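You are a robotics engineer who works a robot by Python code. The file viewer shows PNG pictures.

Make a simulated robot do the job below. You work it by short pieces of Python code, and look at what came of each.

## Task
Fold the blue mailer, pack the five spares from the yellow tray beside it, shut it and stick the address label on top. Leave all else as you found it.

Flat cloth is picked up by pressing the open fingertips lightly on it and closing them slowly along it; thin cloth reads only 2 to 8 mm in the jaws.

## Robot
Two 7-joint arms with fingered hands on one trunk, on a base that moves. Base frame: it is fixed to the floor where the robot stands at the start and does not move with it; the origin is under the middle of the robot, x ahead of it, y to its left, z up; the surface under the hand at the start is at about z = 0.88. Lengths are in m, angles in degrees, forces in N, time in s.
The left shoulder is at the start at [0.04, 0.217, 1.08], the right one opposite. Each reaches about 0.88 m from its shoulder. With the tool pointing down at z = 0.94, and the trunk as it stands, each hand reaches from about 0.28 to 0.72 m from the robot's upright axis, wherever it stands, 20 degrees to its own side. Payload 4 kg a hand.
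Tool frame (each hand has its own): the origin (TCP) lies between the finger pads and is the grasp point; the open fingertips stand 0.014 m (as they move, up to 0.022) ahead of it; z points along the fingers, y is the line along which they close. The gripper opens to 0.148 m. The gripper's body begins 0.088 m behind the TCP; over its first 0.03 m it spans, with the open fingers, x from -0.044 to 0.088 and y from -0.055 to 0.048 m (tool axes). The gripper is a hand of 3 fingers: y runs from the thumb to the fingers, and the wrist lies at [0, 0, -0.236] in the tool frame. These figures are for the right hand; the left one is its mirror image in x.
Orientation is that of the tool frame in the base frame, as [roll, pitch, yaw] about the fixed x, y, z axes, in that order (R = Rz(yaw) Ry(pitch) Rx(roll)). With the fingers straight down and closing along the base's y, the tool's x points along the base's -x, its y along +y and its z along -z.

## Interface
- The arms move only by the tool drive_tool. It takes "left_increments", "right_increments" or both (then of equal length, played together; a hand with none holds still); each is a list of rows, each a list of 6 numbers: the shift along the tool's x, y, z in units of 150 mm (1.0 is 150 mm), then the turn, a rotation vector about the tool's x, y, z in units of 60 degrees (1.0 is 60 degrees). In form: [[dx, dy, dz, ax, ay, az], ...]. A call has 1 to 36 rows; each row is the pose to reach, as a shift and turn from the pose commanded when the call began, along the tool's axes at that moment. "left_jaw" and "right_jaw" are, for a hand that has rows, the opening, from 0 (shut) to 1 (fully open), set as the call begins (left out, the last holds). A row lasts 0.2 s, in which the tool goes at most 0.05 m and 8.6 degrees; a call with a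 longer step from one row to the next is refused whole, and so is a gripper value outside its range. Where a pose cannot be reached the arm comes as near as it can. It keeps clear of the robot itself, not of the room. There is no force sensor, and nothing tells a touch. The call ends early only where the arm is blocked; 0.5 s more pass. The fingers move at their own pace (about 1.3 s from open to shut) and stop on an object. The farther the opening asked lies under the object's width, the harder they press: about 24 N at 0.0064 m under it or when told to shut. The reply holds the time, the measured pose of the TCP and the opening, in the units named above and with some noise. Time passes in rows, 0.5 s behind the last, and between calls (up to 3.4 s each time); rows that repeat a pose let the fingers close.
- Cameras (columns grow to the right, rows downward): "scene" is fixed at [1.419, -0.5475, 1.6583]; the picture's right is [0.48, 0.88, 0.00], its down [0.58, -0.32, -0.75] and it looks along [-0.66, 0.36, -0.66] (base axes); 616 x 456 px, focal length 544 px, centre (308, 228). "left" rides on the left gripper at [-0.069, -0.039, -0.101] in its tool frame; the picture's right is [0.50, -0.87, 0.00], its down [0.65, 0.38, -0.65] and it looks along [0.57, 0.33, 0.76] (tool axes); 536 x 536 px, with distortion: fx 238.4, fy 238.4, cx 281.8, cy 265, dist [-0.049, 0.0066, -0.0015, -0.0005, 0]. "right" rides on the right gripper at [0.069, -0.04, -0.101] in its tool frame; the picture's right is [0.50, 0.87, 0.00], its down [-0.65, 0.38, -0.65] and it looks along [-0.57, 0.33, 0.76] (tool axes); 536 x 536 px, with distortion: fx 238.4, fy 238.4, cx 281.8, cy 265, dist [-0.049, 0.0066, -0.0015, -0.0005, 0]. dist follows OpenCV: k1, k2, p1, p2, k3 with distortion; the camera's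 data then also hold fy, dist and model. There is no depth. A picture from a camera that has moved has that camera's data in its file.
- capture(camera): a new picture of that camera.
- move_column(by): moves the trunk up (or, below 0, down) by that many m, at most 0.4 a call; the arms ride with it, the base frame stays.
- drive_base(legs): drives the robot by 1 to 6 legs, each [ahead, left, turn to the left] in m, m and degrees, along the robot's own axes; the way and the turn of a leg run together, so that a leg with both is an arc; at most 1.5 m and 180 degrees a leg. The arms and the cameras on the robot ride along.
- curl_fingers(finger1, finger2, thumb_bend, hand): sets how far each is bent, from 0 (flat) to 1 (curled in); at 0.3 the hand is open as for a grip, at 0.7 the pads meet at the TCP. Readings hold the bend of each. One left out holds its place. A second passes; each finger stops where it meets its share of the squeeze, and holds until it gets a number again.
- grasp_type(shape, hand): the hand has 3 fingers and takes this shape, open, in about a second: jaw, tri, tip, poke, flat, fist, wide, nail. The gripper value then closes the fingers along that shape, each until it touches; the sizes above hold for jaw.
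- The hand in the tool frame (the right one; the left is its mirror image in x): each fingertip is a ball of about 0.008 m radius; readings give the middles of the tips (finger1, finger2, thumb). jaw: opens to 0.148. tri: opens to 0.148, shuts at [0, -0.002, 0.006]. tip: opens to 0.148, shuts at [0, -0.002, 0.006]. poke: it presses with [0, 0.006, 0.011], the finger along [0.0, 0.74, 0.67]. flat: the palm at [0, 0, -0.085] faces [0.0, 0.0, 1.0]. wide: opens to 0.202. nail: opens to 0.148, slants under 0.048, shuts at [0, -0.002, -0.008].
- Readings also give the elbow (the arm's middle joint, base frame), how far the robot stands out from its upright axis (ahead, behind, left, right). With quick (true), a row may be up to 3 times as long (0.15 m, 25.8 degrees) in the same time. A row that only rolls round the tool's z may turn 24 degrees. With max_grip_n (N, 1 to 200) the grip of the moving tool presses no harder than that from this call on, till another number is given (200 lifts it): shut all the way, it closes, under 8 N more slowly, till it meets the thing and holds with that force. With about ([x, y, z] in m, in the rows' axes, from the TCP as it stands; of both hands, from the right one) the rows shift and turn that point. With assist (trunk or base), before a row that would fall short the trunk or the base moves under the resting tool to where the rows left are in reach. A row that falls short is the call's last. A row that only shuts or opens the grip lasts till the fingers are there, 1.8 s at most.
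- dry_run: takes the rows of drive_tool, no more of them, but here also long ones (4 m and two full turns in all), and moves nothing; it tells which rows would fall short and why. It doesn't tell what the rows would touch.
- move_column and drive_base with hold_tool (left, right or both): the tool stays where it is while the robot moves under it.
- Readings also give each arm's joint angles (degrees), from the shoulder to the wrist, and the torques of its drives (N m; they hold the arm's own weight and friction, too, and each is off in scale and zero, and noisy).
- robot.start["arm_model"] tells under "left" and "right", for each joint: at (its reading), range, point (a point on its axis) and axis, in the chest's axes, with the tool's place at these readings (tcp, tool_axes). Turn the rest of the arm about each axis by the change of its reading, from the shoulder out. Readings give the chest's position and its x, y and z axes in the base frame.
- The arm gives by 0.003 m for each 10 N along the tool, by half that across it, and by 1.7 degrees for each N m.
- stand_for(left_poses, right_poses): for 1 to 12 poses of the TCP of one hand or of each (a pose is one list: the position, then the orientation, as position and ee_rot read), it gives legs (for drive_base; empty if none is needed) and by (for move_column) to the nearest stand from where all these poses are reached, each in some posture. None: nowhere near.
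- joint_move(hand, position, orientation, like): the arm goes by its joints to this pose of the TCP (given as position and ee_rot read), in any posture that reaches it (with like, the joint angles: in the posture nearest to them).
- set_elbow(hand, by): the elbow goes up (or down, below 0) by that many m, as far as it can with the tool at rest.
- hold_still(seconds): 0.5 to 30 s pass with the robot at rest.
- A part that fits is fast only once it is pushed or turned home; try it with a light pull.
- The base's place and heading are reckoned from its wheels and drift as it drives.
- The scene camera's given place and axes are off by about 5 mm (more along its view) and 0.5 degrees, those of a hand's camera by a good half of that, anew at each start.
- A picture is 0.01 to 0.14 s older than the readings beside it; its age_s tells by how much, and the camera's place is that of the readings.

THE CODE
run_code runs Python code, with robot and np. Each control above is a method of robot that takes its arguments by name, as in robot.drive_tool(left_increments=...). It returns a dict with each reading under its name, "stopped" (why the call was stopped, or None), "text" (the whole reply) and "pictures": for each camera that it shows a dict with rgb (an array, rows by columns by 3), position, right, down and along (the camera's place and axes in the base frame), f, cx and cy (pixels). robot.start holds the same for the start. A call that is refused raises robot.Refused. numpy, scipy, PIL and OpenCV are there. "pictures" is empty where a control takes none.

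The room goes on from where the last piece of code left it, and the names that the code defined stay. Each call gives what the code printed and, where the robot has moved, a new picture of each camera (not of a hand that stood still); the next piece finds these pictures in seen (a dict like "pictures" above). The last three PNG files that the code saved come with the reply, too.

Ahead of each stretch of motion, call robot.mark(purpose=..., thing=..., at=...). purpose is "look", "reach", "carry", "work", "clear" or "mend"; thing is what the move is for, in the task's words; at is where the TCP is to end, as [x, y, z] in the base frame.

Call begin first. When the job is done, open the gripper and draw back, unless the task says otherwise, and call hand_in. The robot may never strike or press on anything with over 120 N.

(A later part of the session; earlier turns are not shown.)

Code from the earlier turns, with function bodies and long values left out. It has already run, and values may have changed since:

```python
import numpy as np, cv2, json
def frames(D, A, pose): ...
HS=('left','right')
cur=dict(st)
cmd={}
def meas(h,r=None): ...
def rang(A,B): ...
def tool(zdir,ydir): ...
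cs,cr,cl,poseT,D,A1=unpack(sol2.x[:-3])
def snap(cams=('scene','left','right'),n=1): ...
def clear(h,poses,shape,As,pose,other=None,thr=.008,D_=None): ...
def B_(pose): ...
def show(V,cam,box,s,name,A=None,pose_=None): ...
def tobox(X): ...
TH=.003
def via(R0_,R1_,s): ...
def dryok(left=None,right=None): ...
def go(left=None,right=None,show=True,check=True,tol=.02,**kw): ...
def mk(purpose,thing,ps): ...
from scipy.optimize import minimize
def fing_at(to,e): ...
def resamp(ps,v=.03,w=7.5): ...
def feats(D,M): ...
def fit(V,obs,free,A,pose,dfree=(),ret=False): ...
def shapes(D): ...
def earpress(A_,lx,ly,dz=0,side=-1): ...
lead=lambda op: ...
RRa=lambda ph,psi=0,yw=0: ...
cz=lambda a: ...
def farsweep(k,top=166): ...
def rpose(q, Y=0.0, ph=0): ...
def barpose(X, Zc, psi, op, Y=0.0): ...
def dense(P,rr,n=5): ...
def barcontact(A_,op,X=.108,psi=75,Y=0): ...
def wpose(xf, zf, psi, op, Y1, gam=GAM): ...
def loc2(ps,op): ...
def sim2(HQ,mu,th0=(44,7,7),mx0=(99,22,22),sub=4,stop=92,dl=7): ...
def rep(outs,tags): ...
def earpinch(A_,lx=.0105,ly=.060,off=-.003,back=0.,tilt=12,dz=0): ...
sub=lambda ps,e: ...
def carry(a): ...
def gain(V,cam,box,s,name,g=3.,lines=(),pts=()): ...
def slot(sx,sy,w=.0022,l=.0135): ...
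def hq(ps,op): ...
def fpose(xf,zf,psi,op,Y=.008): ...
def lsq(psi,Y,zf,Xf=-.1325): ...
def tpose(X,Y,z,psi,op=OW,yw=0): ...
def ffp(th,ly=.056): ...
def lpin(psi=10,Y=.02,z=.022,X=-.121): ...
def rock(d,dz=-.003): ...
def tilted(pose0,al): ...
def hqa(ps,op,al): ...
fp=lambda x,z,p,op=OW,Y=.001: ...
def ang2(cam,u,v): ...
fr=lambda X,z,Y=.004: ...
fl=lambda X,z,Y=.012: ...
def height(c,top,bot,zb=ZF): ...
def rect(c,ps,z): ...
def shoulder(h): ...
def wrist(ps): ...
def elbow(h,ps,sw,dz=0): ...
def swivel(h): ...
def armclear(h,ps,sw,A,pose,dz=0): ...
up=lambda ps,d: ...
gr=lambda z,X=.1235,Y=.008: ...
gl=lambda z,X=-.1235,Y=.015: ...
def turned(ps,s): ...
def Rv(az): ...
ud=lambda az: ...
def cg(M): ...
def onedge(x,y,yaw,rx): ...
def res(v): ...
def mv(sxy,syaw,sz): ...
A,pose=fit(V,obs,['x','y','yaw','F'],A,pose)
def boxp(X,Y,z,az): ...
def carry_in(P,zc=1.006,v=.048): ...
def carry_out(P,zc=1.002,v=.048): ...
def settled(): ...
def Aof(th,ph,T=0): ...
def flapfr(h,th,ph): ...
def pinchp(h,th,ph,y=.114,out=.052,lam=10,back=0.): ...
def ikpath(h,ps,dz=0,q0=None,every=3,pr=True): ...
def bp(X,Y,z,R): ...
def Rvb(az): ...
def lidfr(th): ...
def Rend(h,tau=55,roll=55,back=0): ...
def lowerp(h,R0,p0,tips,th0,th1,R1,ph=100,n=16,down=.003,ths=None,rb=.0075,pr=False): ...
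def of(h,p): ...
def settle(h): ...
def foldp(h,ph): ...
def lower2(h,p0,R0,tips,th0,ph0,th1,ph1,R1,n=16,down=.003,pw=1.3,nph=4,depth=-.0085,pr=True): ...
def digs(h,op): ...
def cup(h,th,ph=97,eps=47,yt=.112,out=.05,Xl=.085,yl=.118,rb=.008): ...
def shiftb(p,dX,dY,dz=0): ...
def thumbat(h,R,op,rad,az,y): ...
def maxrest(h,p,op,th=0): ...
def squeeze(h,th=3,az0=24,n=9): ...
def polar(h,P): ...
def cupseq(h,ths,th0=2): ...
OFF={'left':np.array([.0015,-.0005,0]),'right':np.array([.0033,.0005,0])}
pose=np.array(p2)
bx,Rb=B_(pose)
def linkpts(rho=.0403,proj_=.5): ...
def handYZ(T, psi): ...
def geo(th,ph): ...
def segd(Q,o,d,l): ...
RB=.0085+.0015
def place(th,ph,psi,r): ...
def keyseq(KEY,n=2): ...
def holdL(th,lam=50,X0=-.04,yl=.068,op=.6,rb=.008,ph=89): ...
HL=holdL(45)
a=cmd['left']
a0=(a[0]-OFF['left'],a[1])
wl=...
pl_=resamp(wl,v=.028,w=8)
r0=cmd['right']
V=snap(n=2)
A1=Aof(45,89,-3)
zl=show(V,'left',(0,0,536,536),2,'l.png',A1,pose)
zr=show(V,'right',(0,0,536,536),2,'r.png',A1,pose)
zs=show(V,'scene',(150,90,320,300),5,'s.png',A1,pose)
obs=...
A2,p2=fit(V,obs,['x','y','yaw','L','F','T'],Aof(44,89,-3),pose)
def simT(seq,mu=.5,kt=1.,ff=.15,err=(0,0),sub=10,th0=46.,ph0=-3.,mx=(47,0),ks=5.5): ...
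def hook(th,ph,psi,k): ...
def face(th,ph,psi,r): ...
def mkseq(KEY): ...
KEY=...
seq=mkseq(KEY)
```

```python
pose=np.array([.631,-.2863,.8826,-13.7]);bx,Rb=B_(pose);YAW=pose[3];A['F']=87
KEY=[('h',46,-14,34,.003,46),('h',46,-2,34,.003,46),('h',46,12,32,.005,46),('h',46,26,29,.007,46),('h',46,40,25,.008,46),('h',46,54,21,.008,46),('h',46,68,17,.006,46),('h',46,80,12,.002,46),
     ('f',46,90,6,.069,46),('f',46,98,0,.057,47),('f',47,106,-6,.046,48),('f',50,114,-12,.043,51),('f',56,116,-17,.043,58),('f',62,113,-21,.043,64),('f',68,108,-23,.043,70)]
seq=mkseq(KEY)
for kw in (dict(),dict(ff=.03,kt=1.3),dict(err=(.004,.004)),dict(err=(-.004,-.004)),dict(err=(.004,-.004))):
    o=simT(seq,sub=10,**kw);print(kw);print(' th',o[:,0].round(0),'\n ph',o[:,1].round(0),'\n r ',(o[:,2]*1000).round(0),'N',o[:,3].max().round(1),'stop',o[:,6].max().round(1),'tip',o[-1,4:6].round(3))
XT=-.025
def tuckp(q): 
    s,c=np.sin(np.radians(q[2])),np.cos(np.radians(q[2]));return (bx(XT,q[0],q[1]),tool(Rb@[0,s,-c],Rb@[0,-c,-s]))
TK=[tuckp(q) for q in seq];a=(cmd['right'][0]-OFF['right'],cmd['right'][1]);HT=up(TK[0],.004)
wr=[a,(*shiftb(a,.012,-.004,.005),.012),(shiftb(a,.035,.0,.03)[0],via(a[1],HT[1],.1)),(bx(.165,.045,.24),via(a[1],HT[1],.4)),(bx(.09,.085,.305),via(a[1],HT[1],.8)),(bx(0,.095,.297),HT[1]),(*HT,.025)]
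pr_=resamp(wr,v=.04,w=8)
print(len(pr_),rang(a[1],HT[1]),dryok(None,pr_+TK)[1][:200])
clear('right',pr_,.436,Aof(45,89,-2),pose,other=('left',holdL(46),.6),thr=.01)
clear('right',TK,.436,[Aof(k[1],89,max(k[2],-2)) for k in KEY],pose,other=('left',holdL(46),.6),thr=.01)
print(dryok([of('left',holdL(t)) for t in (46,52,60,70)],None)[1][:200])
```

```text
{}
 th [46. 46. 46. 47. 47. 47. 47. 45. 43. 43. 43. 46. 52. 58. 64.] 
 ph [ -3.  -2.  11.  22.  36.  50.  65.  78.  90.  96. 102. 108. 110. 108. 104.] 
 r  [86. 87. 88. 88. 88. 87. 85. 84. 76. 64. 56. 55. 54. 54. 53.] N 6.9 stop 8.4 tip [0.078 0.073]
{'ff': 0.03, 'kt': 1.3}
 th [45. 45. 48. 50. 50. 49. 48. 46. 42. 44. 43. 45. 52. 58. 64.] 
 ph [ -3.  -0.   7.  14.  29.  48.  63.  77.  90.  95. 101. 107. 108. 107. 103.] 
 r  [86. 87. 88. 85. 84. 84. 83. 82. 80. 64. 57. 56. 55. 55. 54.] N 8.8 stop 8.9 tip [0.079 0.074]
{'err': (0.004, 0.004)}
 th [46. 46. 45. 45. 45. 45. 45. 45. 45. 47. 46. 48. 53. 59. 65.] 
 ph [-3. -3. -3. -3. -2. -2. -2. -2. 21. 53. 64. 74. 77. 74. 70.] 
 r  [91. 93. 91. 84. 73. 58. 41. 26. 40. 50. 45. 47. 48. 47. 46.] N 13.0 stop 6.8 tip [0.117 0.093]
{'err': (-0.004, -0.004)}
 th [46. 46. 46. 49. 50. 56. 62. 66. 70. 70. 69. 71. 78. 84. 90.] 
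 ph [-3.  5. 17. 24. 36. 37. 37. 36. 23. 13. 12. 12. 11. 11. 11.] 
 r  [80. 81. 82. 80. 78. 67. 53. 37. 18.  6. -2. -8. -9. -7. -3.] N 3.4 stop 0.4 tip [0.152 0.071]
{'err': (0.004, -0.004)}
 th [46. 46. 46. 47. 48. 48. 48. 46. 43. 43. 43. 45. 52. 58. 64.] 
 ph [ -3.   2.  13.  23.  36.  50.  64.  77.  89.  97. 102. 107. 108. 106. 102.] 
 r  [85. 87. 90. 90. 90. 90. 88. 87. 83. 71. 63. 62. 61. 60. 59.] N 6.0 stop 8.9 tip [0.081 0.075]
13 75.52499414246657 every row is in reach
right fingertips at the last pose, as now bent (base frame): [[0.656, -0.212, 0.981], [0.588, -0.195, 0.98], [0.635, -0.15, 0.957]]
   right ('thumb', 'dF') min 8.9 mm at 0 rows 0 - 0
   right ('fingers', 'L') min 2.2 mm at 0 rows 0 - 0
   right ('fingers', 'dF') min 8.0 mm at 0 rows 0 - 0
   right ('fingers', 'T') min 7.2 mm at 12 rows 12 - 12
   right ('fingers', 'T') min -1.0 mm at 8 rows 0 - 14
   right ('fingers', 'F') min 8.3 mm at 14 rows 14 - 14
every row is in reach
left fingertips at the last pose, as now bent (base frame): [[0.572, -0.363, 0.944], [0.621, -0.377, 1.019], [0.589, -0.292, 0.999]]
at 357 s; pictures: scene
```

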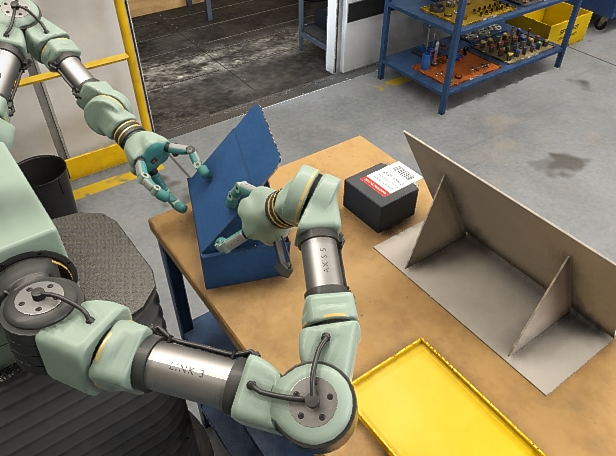

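```python
OFF['left']=np.array([0.,0,0]);HL=shiftb(of('left',holdL(46.5)),0,.0005,0)
mk('reach','tuck flap of the mailer lid',HT)
r0=cmd['right'];l0=cmd['left']
go(left=[((l0[0]*.4+HL[0]*.6),via(l0[1],HL[1],.6)),HL],right=[r0,r0]+[of('right',p) for p in pr_])
V=snap(n=3);A1=Aof(45,89,-2)
zl=show(V,'left',(0,0,536,536),2,'l.png',A1,pose)
zr=show(V,'right',(0,0,536,536),2,'r.png',A1,pose)
zs=show(V,'scene',(150,60,320,300),4,'s.png',A1,pose)
for h in HS: print(h,tobox(settle(h)),[tobox(settle(h)+meas(h)[1]@d).round(4) for d in np.array(cur[h+'_fingertips'])])
```

```text
left [ 0.5829 -0.3574  0.9969] [-127.9, -52.3, -38.1] err mm [-2.   1.  -0.4] deg [-0.1  0.2  0.5] gap 0.089 bend [0.46, 0.46, 0.46] 
   q [128.1, 49.7, -139.4, 142.3, -62.3, -9.5, 37.9] tau [11.07, -4.4, 3.73, -1.58, 0.08, -0.14, 0.11] elb [0.1596, -0.5342, 1.2245]
right [ 0.6285 -0.1883  1.1667] [-146.2, 0.0, -13.9] err mm [-3.7  0.6  2.1] deg [-0.2  0.1  0.2] gap 0.0659 bend [0.53, 0.53, 0.52] 
   q [131.1, 9.9, -95.1, 88.1, -125.9, 122.5, 54.0] tau [12.04, 3.57, 5.57, -2.67, -0.24, -0.45, 0.01] elb [0.8727, -0.3598, 1.3226]
t 361.8 chest [0.6714, -0.7088, 1.0854]
left [-0.0297 -0.08    0.1148] [array([-0.0419, -0.0872,  0.064 ]), array([ 0.0085, -0.1103,  0.1358]), array([-0.0416, -0.0341,  0.1373])]
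right [-0.027   0.0922  0.2826] [array([0.0088, 0.0783, 0.2663]), array([-0.0626,  0.0785,  0.2682]), array([-0.0266,  0.1291,  0.3013])]
at 362 s; pictures: scene, right, left, l.png, r.png, s.png
```

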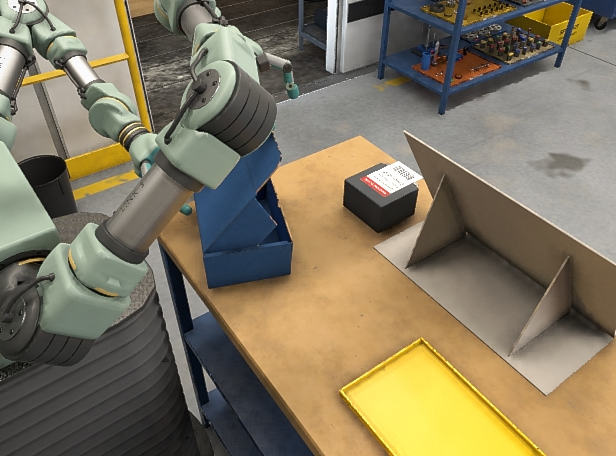

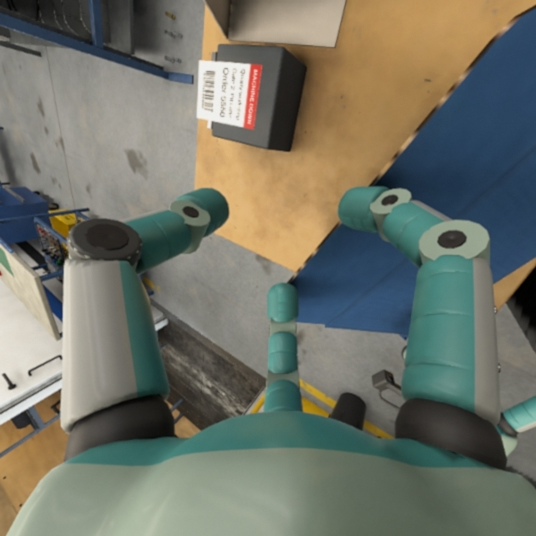

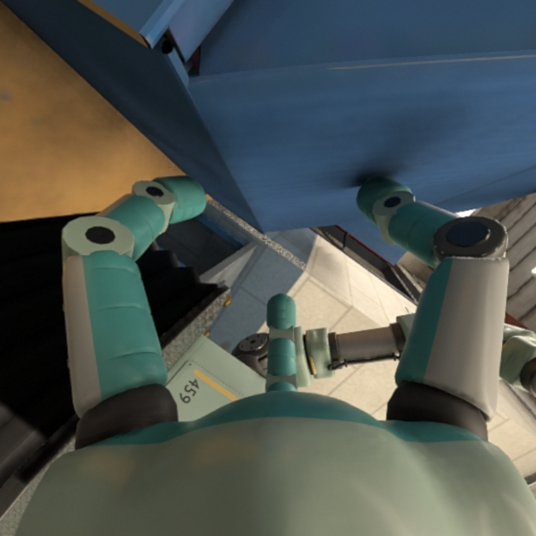

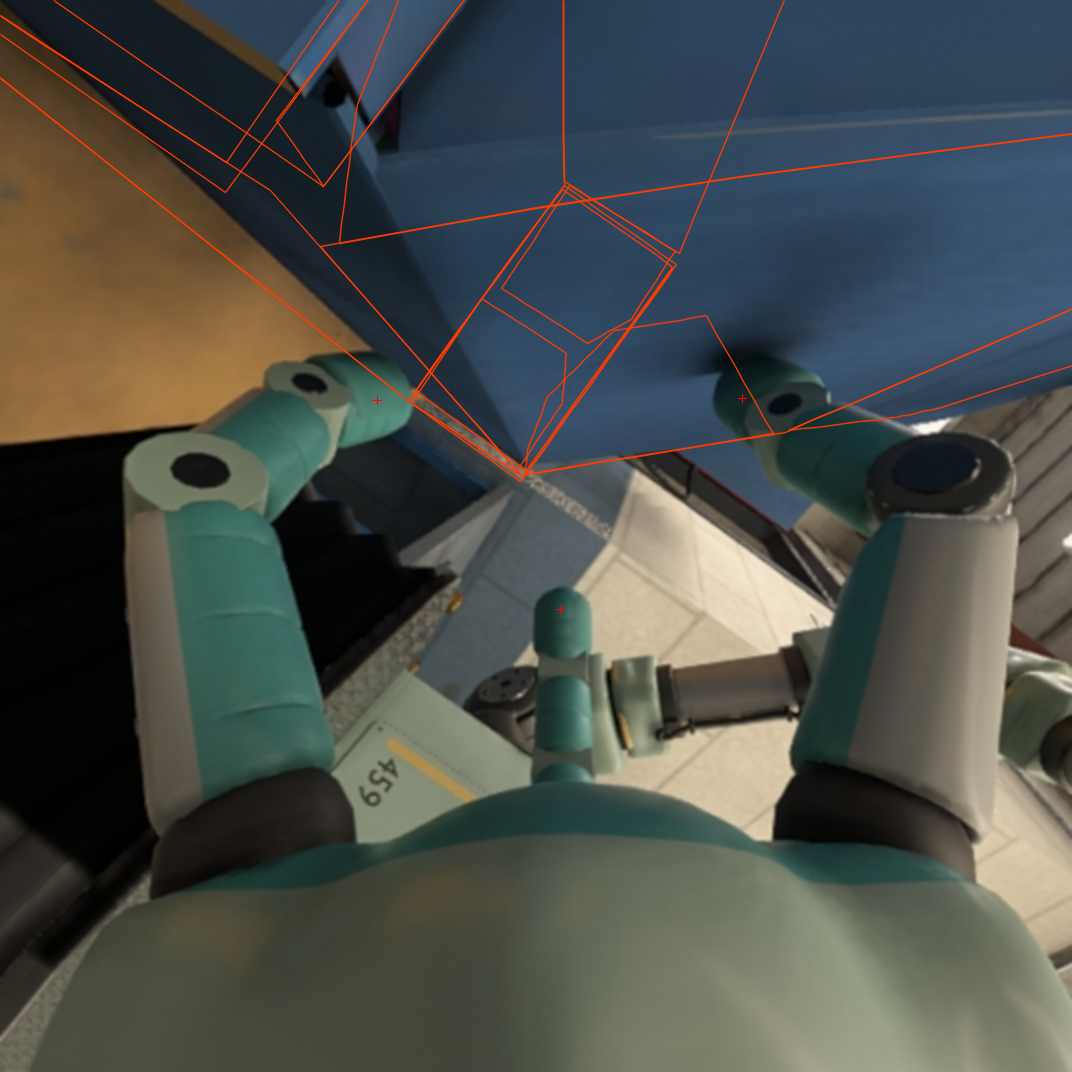

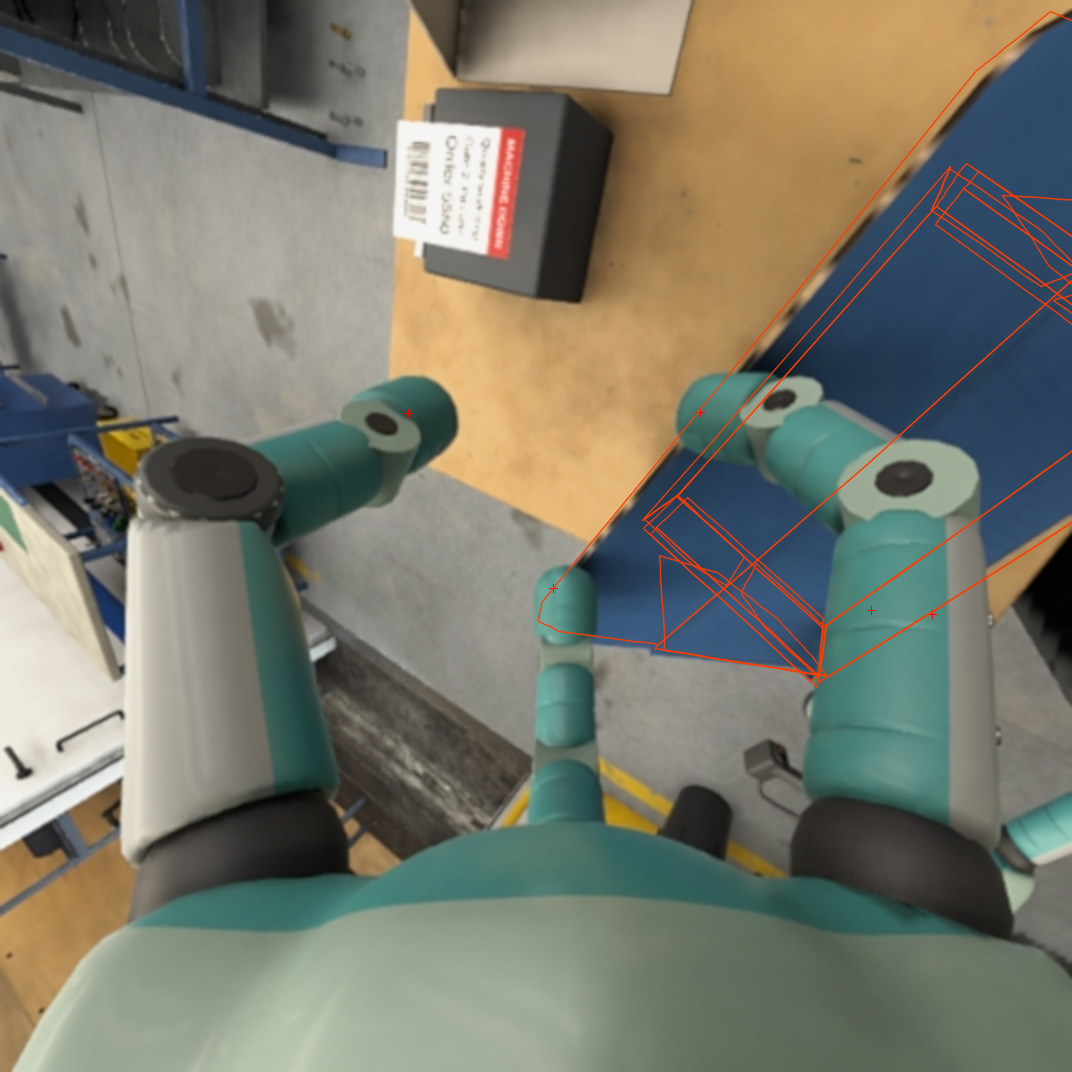

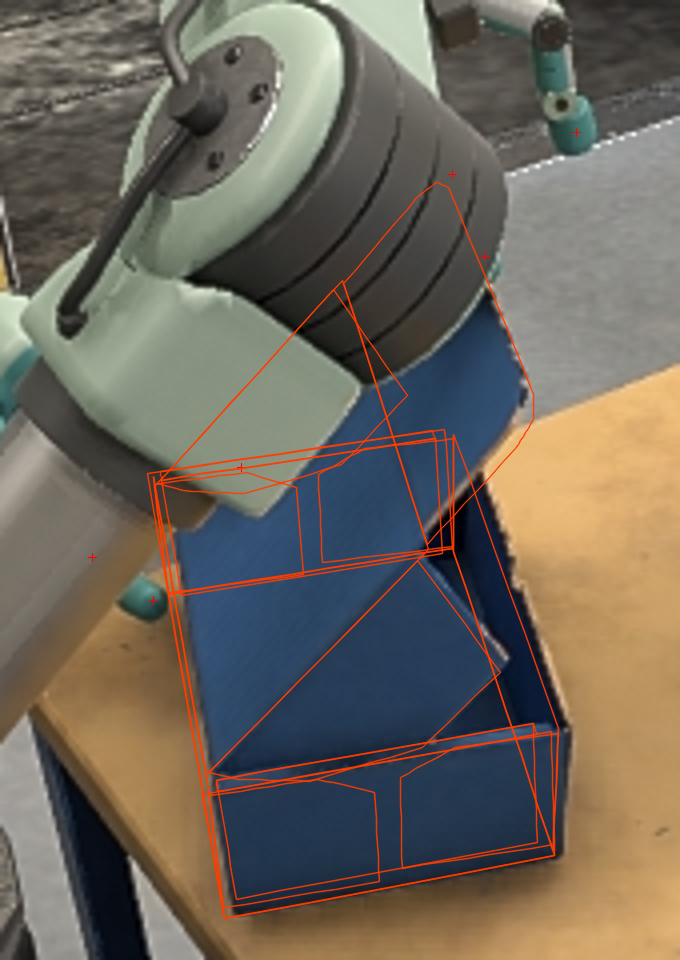

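```python
zs=gain(V,'scene',(190,130,310,300),7,'s.png',1.3)
zr2=gain(V,'right',(260,0,536,340),3,'r.png',1.3)
```

```text
at 362 s; pictures: s.png, r.png
```

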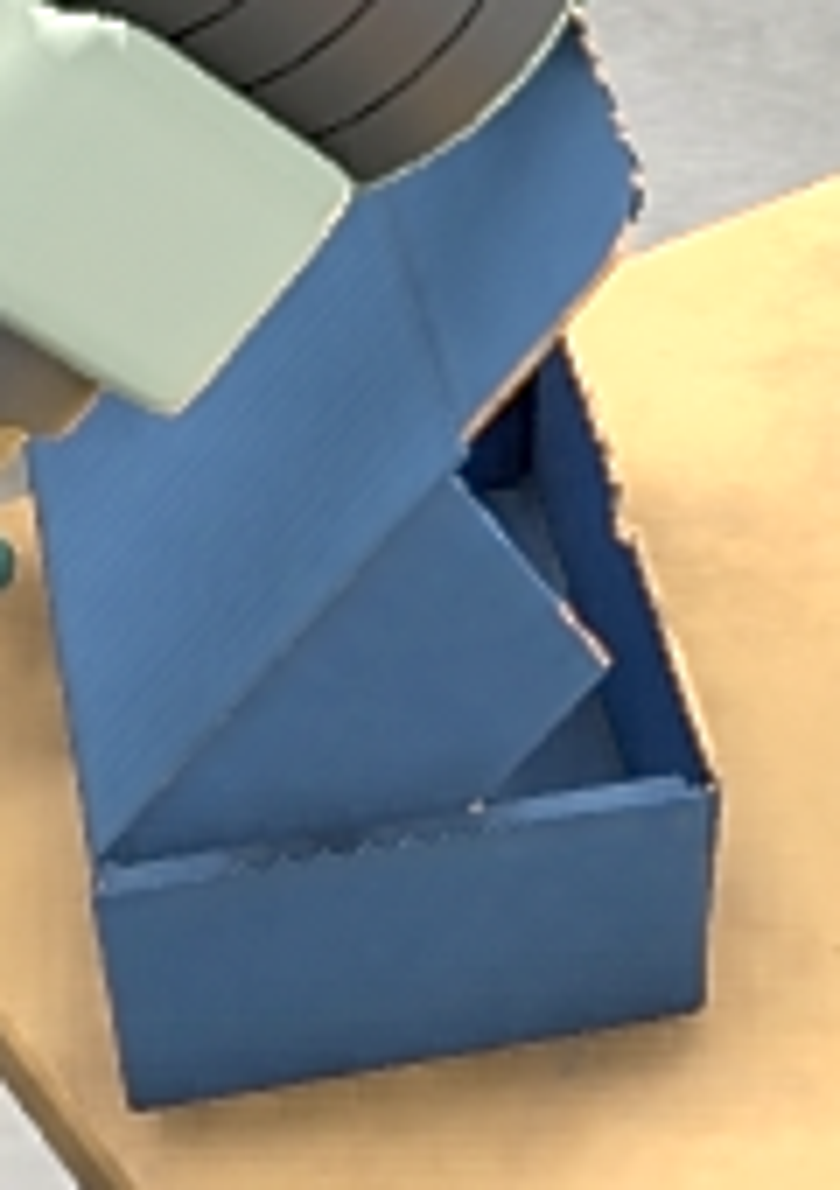

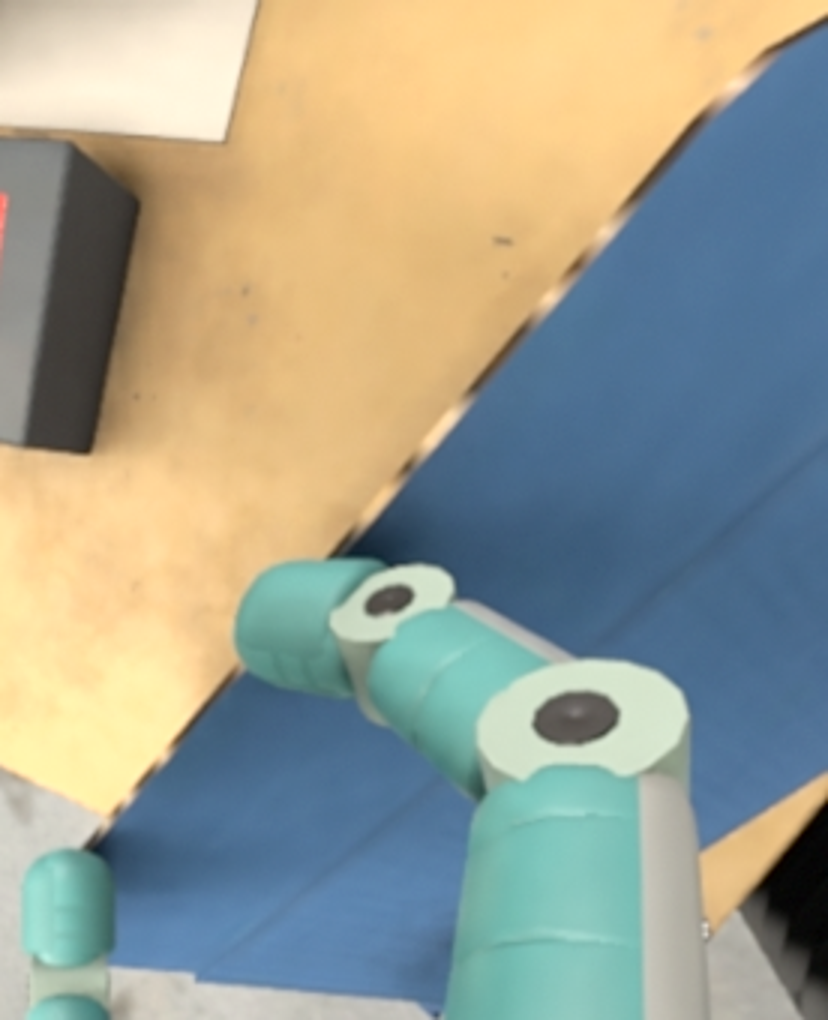

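```python
obs={'right':{'L2o':zr2(193,980),'T5o':zr2(718,108)},
     'left':{'oF1o':zl(412,390),'oN3o':zl(306,96),'oF2o':zl(524,464)},
     'scene':{'oF1o':zs(132,1108),'oF0o':zs(706,1008),'oF2o':zs(96,897),'F2o':zs(718,788),'L3o':zs(462,445),'dF4o':zs(610,660),'T5o':zs(640,178)}}
A2,p2=fit(V,obs,['x','y','yaw','L','F','T','dF'],Aof(41,89,-2),pose)
print(Rb.T@(p2[:3]-pose[:3]))
zl=show(V,'left',(0,0,536,300),2,'l.png',A2,p2)
zr2=show(V,'right',(260,0,536,340),3,'r.png',A2,p2)
zs=show(V,'scene',(190,130,310,300),7,'s.png',A2,p2)
pose=np.array(p2);bx,Rb=B_(pose);YAW=pose[3]
M=frames(D,A2,pose)
for h in HS:
    W=settle(h)+np.array(cur[h+'_fingertips'])@meas(h)[1].T;print(h,[tobox(w).round(4) for w in W])
    for k in('T','L','B'): print('  ',k,((W-M[k][:3,3])@M[k][:3,:3]).round(4).tolist())
```

```text
fit {'x': (0.6312, 0.0007), 'y': (-0.2807, 0.0007), 'yaw': (-13.8, 0.3), 'L': (41.2, 0.6), 'F': (88.8, 1.3), 'T': (-3.4, 1.9), 'dF': (93.6, 2.2)} rms 1.59 table [0.1752 0.1302 0.8826]
[-0.0011  0.0055  0.    ]
left [array([-0.0406, -0.0928,  0.064 ]), array([ 0.0098, -0.1158,  0.1358]), array([-0.0404, -0.0397,  0.1373])]
   T [[0.0406, -0.1771, -0.0093], [-0.0098, -0.1366, -0.073], [0.0404, -0.0867, -0.0155]]
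   L [[0.0406, -0.0243, 0.0013], [-0.0098, 0.0123, -0.0646], [0.0404, 0.0656, -0.0102]]
   B [[0.0406, 0.0635, -0.015], [-0.0098, 0.1344, -0.0405], [0.0404, 0.1387, 0.0355]]
right [array([0.0098, 0.0728, 0.2663]), array([-0.0616,  0.0729,  0.2682]), array([-0.0258,  0.1236,  0.3013])]
   T [[-0.0098, 0.0844, -0.0115], [0.0616, 0.0859, -0.0127], [0.0258, 0.1438, 0.0051]]
   L [[-0.0098, 0.2366, -0.0166], [0.0616, 0.238, -0.0178], [0.0258, 0.2969, -0.0035]]
   B [[-0.0098, 0.2715, 0.1434], [0.0616, 0.2734, 0.1434], [0.0258, 0.3082, 0.1929]]
at 362 s; pictures: l.png, r.png, s.png
```

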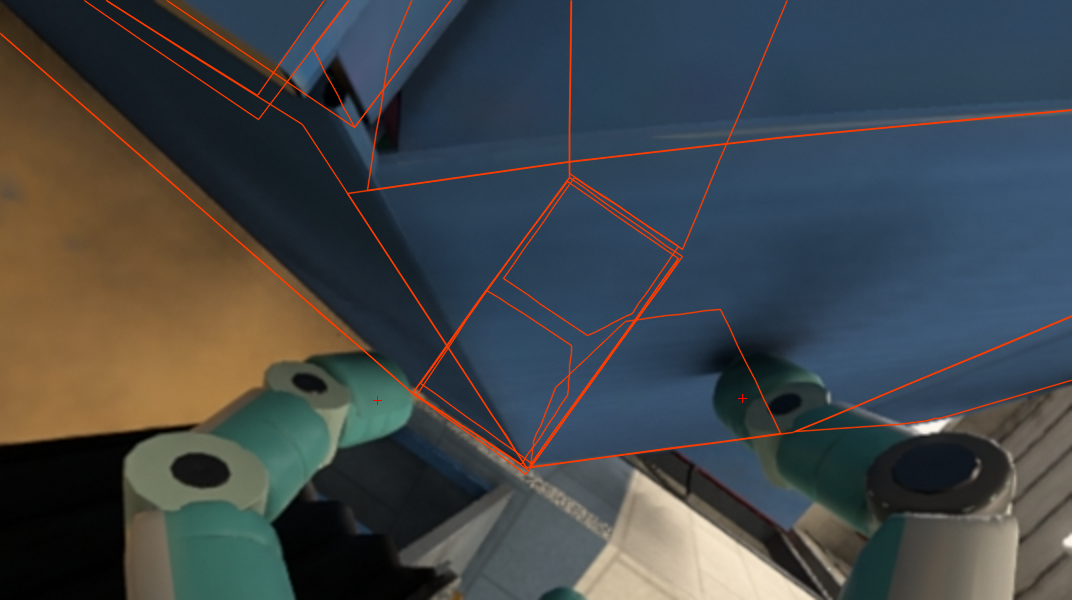

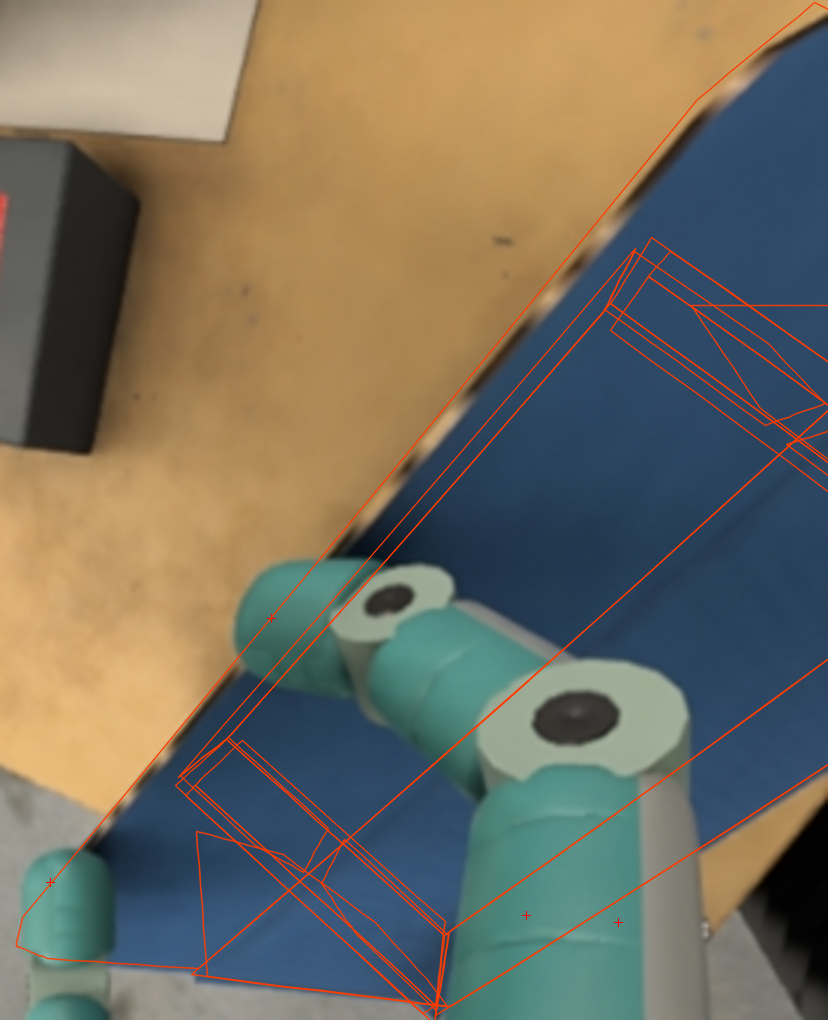

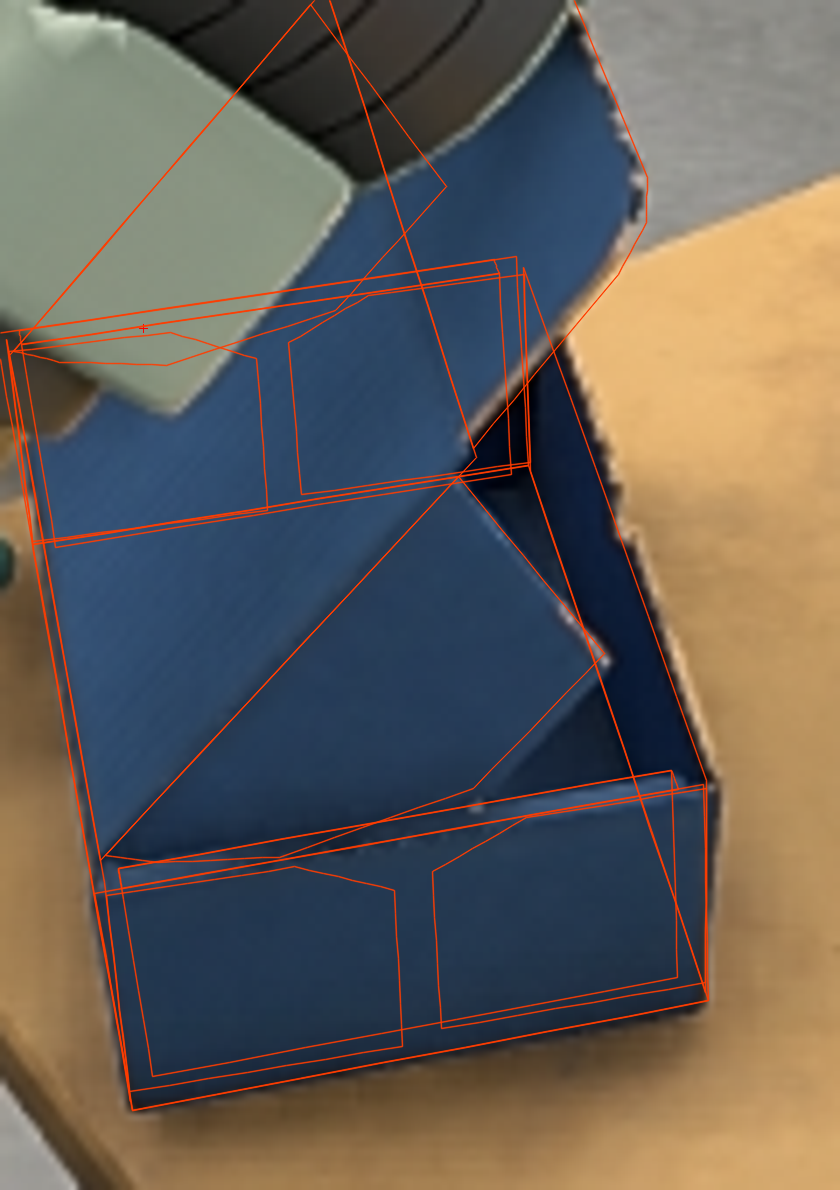

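```python
pose[:3]+=Rb@[0,.001,0];bx,Rb=B_(pose);A['F']=87
T0=tobox(settle('right'));print(T0,tobox(cmd['right'][0]))
KEY=[('h',44,2,34,.001,43),('h',45,13,32,.004,44),('h',46,26,29,.007,45.5),('h',46,40,25,.008,46),('h',46,54,21,.008,46),('h',46,68,17,.006,47),('h',47,80,12,.002,48),
     ('f',47,90,6,.069,48),('f',47,98,0,.057,49),('f',48,106,-6,.046,50),('f',51,114,-12,.043,53),('f',56,116,-17,.043,58),('f',62,113,-21,.043,64),('f',68,108,-23,.043,70)]
seq=[np.r_[T0[1:],34,43]]+mkseq(KEY)
print(np.round(seq,3)[:5])
for kw in (dict(),dict(ff=.03,kt=1.3),dict(err=(.003,.003)),dict(err=(-.003,-.003)),dict(err=(.004,-.002)),dict(err=(-.004,0))):
    o=simT(seq,sub=10,th0=43,**kw);print(kw);print(' th',o[:,0].round(0),'\n ph',o[:,1].round(0),'\n r ',(o[:,2]*1000).round(0),'N',o[:,3].max().round(1),'stop',o[:,6].max().round(1),'tip',o[-1,4:6].round(3))
```

```text
[-0.026   0.0856  0.2826] [-0.021   0.0884  0.282 ]
[[ 0.086  0.283 34.    43.   ]
 [ 0.103  0.271 34.    43.   ]
 [ 0.118  0.255 32.    44.   ]
 [ 0.132  0.233 29.    45.5  ]
 [ 0.138  0.212 25.    46.   ]]
{}
 th [43. 43. 43. 46. 47. 47. 46. 46. 46. 46. 46. 48. 53. 59. 65.] 
 ph [ -3.   3.  14.  23.  37.  51.  65.  79.  89.  95. 101. 108. 109. 108. 104.] 
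 r  [84. 87. 89. 89. 89. 88. 86. 85. 73. 61. 53. 52. 52. 51. 51.] N 7.3 stop 7.2 tip [0.078 0.071]
{'ff': 0.03, 'kt': 1.3}
 th [42. 43. 47. 51. 51. 49. 48. 48. 46. 46. 45. 47. 52. 59. 65.] 
 ph [ -3.   3.   7.  13.  28.  47.  63.  77.  88.  94. 101. 107. 108. 107. 103.] 
 r  [84. 87. 87. 85. 83. 83. 82. 80. 72. 60. 55. 54. 54. 53. 53.] N 9.0 stop 8.2 tip [0.079 0.073]
{'err': (0.003, 0.003)}
 th [43. 43. 43. 43. 43. 43. 44. 45. 46. 51. 60. 63. 68. 74. 79.] 
 ph [-3. -3. -3. -3. -2. -2. -2. -2.  9. 23. 11.  7.  6.  6.  6.] 
 r  [88. 91. 88. 80. 69. 54. 38. 22. 25. 28. 11.  4.  2.  4.  8.] N 22.2 stop 4.8 tip [0.15  0.119]
{'err': (-0.003, -0.003)}
 th [43. 43. 45. 49. 50. 51. 51. 51. 50. 47. 46. 48. 54. 60. 66.] 
 ph [ -3.  10.  18.  24.  36.  50.  63.  76.  87.  98. 106. 112. 113. 111. 107.] 
 r  [80. 82. 83. 82. 80. 77. 73. 71. 60. 58. 53. 52. 52. 51. 51.] N 7.4 stop 6.6 tip [0.073 0.068]
{'err': (0.004, -0.002)}
 th [43. 43. 43. 46. 46. 46. 46. 45. 45. 45. 45. 48. 53. 59. 65.] 
 ph [ -3.   2.  13.  23.  36.  50.  64.  77.  88.  94. 100. 106. 107. 105. 100.] 
 r  [85. 88. 91. 92. 93. 93. 92. 91. 79. 66. 58. 57. 56. 56. 55.] N 6.5 stop 7.7 tip [0.082 0.073]
{'err': (-0.004, 0)}
 th [43. 43. 44. 47. 48. 48. 48. 48. 48. 47. 46. 48. 53. 60. 66.] 
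 ph [ -3.   7.  17.  25.  39.  53.  67.  80.  89.  97. 105. 112. 113. 112. 108.] 
 r  [82. 84. 85. 84. 83. 81. 79. 77. 65. 56. 51. 50. 49. 49. 49.] N 7.8 stop 7.1 tip [0.073 0.069]
at 362 s; pictures: none, as the robot has not moved
```

```python
seq=mkseq(KEY)
for i,b in enumerate((.003,.003,.002,.001)): seq[i][:2]-=b*np.array([.8,.6])
OFF['right']=np.array([.0038,.0008,-.0008])
TK=[of('right',tuckp(q)) for q in seq]
OFF['left']=np.array([.001,0,0])
l0=cmd['left'];HL=of('left',holdL(46))
print(tobox(l0[0]),tobox(HL[0]))
mk('work','fold the tuck flap of the mailer lid',TK[9])
r0=cmd['right'];mid=lambda a,b,s=.5:(a[0]*(1-s)+b[0]*s,via(a[1],b[1],s))
R_=[mid(r0,TK[0]),TK[0],mid(TK[0],TK[1]),TK[1],mid(TK[1],TK[2]),TK[2]]
go(left=[l0,l0,mid(l0,HL,.2),mid(l0,HL,.45),mid(l0,HL,.75),HL],right=R_)
V=snap(n=3);A1=Aof(46,89,26)
zl=show(V,'left',(0,0,536,300),2,'l.png',A1,pose)
zr=show(V,'right',(200,0,536,380),3,'r.png',A1,pose)
zs=show(V,'scene',(170,90,320,300),5,'s.png',A1,pose)
for h in HS: print(h,tobox(settle(h)),[tobox(settle(h)+meas(h)[1]@d).round(4) for d in np.array(cur[h+'_fingertips'])])
```

```text
[-0.0265 -0.0875  0.1147] [-0.0268 -0.0815  0.1147]
left [ 0.5843 -0.3514  0.9962] [-127.9, -52.6, -38.1] err mm [-1.7  1.1 -1.1] deg [-0.2  0.2 -0. ] gap 0.0888 bend [0.46, 0.46, 0.45] 
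   q [126.4, 50.2, -137.2, 141.2, -63.5, -7.7, 38.4] tau [11.53, -3.1, 5.24, -1.17, -0.32, -0.66, 0.0] elb [0.1533, -0.5343, 1.2162]
right [ 0.6381 -0.1469  1.1137] [-151.0, -0.3, -13.8] err mm [-4.  -0.6  0.3] deg [ 0.   0.3 -0.1] gap 0.0654 bend [0.53, 0.53, 0.52] 
   q [123.8, 11.8, -96.6, 84.6, -126.2, 117.7, 52.3] tau [12.15, 2.04, 5.77, -1.92, -0.22, -0.53, -0.03] elb [0.8826, -0.3331, 1.2908]
t 363.6 chest [0.6701, -0.7064, 1.0867]
left [-0.0283 -0.0796  0.1153] [array([-0.0402, -0.087 ,  0.0644]), array([ 0.0099, -0.1098,  0.1365]), array([-0.0406, -0.0335,  0.1385])]
right [-0.0257  0.1292  0.2303] [array([0.0102, 0.1142, 0.2154]), array([-0.0607,  0.1155,  0.2158]), array([-0.0256,  0.1676,  0.2459])]
at 364 s; pictures: scene, right, left, l.png, r.png, s.png
```

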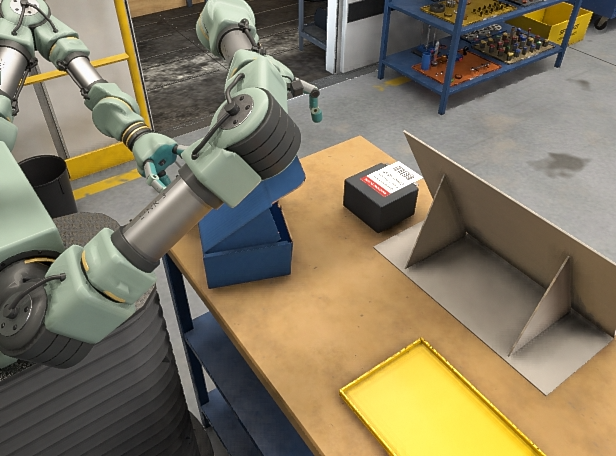

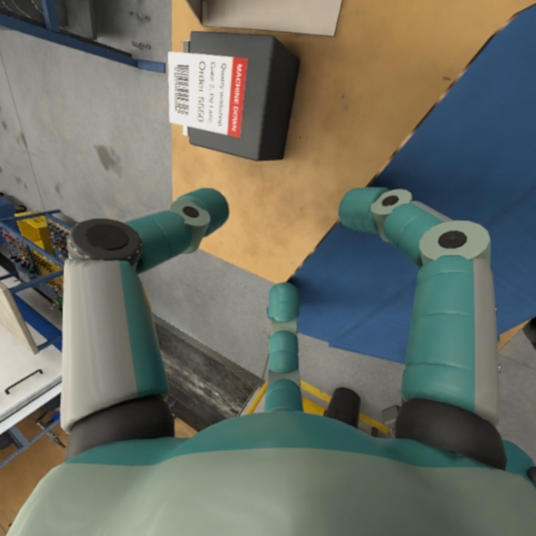

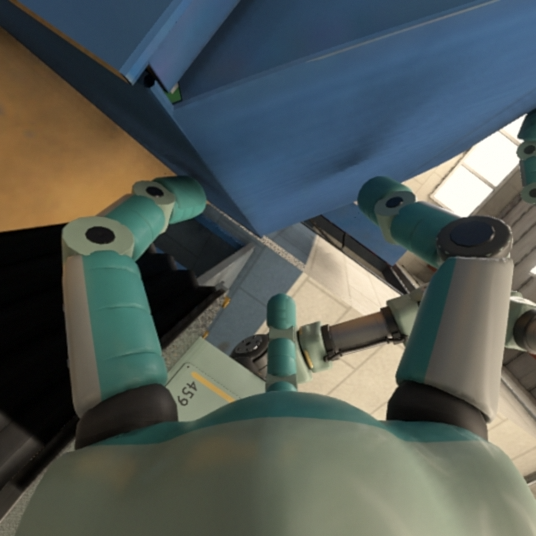

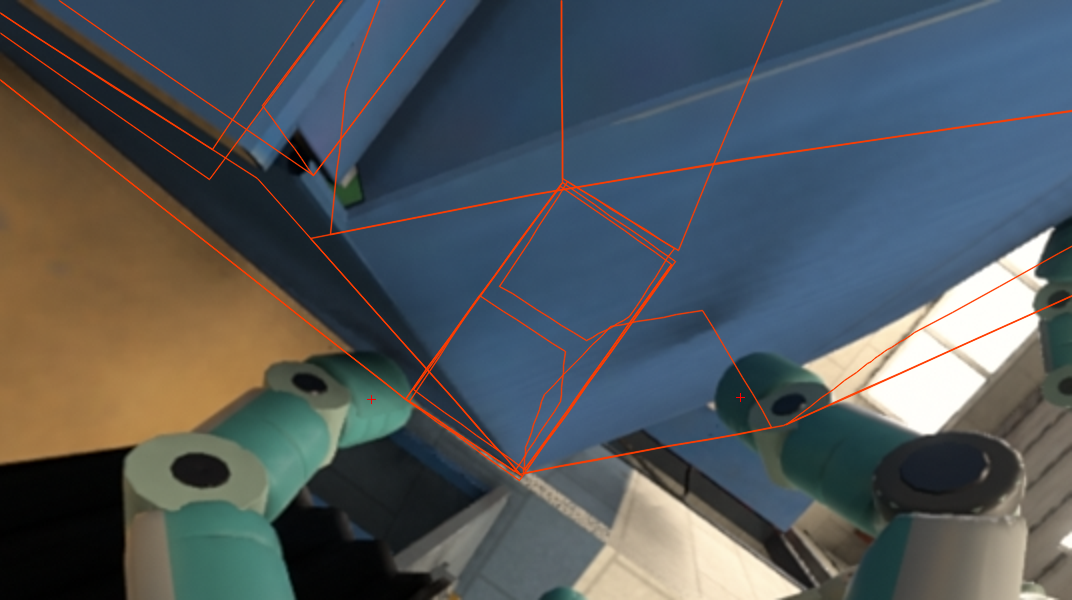

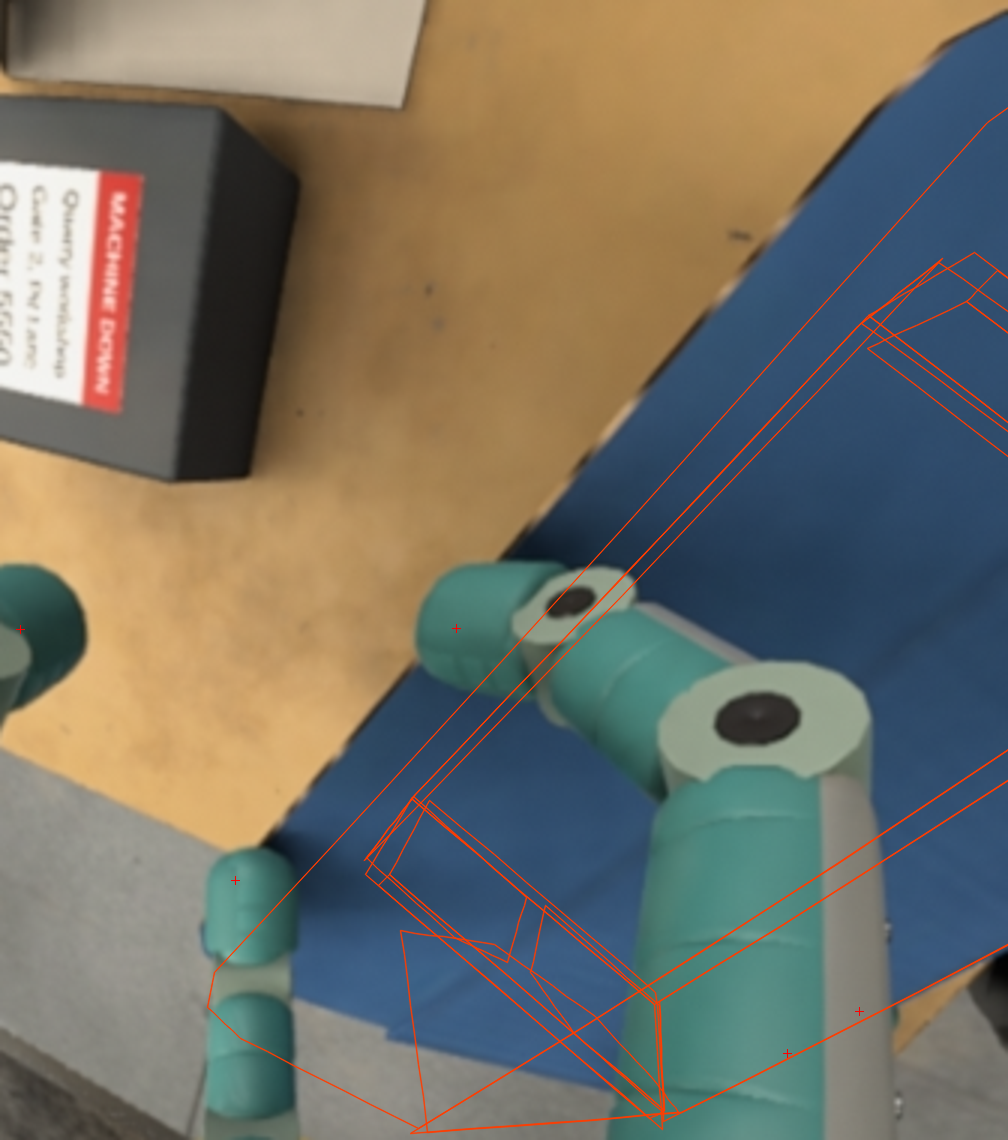

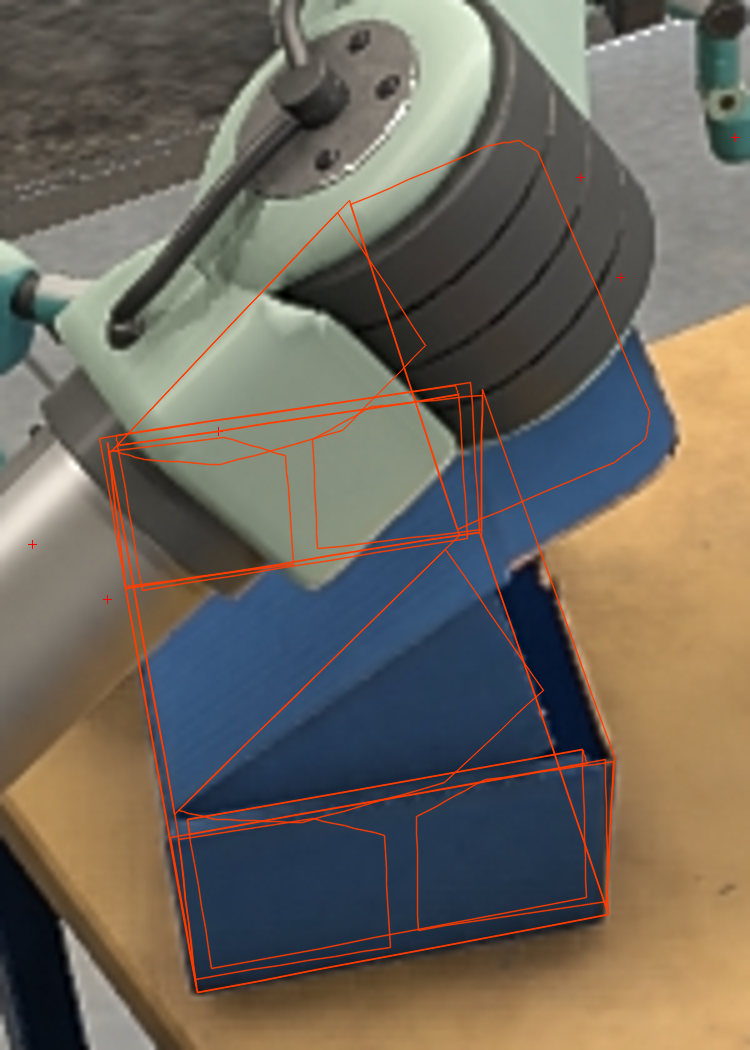

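```python
obs={'right':{'L2o':zr(387,1040),'T5o':zr(880,105)},
     'left':{'oF1o':zl(412,400),'oN3o':zl(262,172),'oF2o':zl(522,472),'B2o':zl(338,228)},
     'scene':{'oF1o':zs(198,993),'oF0o':zs(608,920),'oF2o':zs(170,842),'F2o':zs(617,760),'L3o':zs(509,572),'T5o':zs(678,432)}}
F_=feats(D,frames(D,A1,pose));print(tobox(F_['B2o']),tobox(F_['B3o']))
del obs['left']['B2o']
A2,p2,D2=fit(V,obs,['x','y','yaw','L','T'],Aof(56,89,6),pose,dfree=['lt'])
print(Rb.T@(p2[:3]-pose[:3]))
zl=show(V,'left',(0,0,536,300),2,'l.png',A2,p2)
zr=show(V,'right',(200,0,536,380),3,'r.png',A2,p2)
zs=show(V,'scene',(170,90,320,300),5,'s.png',A2,p2)
M=frames(D,A2,p2)
for h in HS:
    W=settle(h)+np.array(cur[h+'_fingertips'])@meas(h)[1].T;print(h)
    for k in('T','L','B'): print('  ',k,((W-M[k][:3,3])@M[k][:3,:3]).round(4).tolist())
```

```text
[-0.1201 -0.0801  0.0826] [ 0.1201 -0.0801  0.0826]
fit {'x': (0.6325, 0.0007), 'y': (-0.2798, 0.0006), 'yaw': (-13.6, 0.2), 'L': (55.3, 0.7), 'T': (5.6, 2.4), 'lt': (0.0741, 0.0012)} rms 1.52 table [0.1765 0.1309 0.8826]
[0.001  0.0001 0.    ]
left
   T [[0.0416, -0.1693, 0.0266], [-0.0084, -0.157, -0.048], [0.0417, -0.088, -0.015]]
   L [[0.0416, -0.018, 0.0099], [-0.0084, 0.0015, -0.0632], [0.0417, 0.0669, -0.0236]]
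   B [[0.0416, 0.0642, -0.0092], [-0.0084, 0.1354, -0.0347], [0.0417, 0.1401, 0.0416]]
right
   T [[-0.0096, 0.0783, -0.0164], [0.0613, 0.0799, -0.016], [0.0259, 0.1399, -0.0192]]
   L [[-0.0096, 0.2326, -0.0087], [0.0613, 0.2341, -0.0081], [0.0259, 0.2942, -0.0054]]
   B [[-0.0096, 0.222, 0.1864], [0.0613, 0.2225, 0.1879], [0.0259, 0.2544, 0.2389]]
at 364 s; pictures: l.png, r.png, s.png
```

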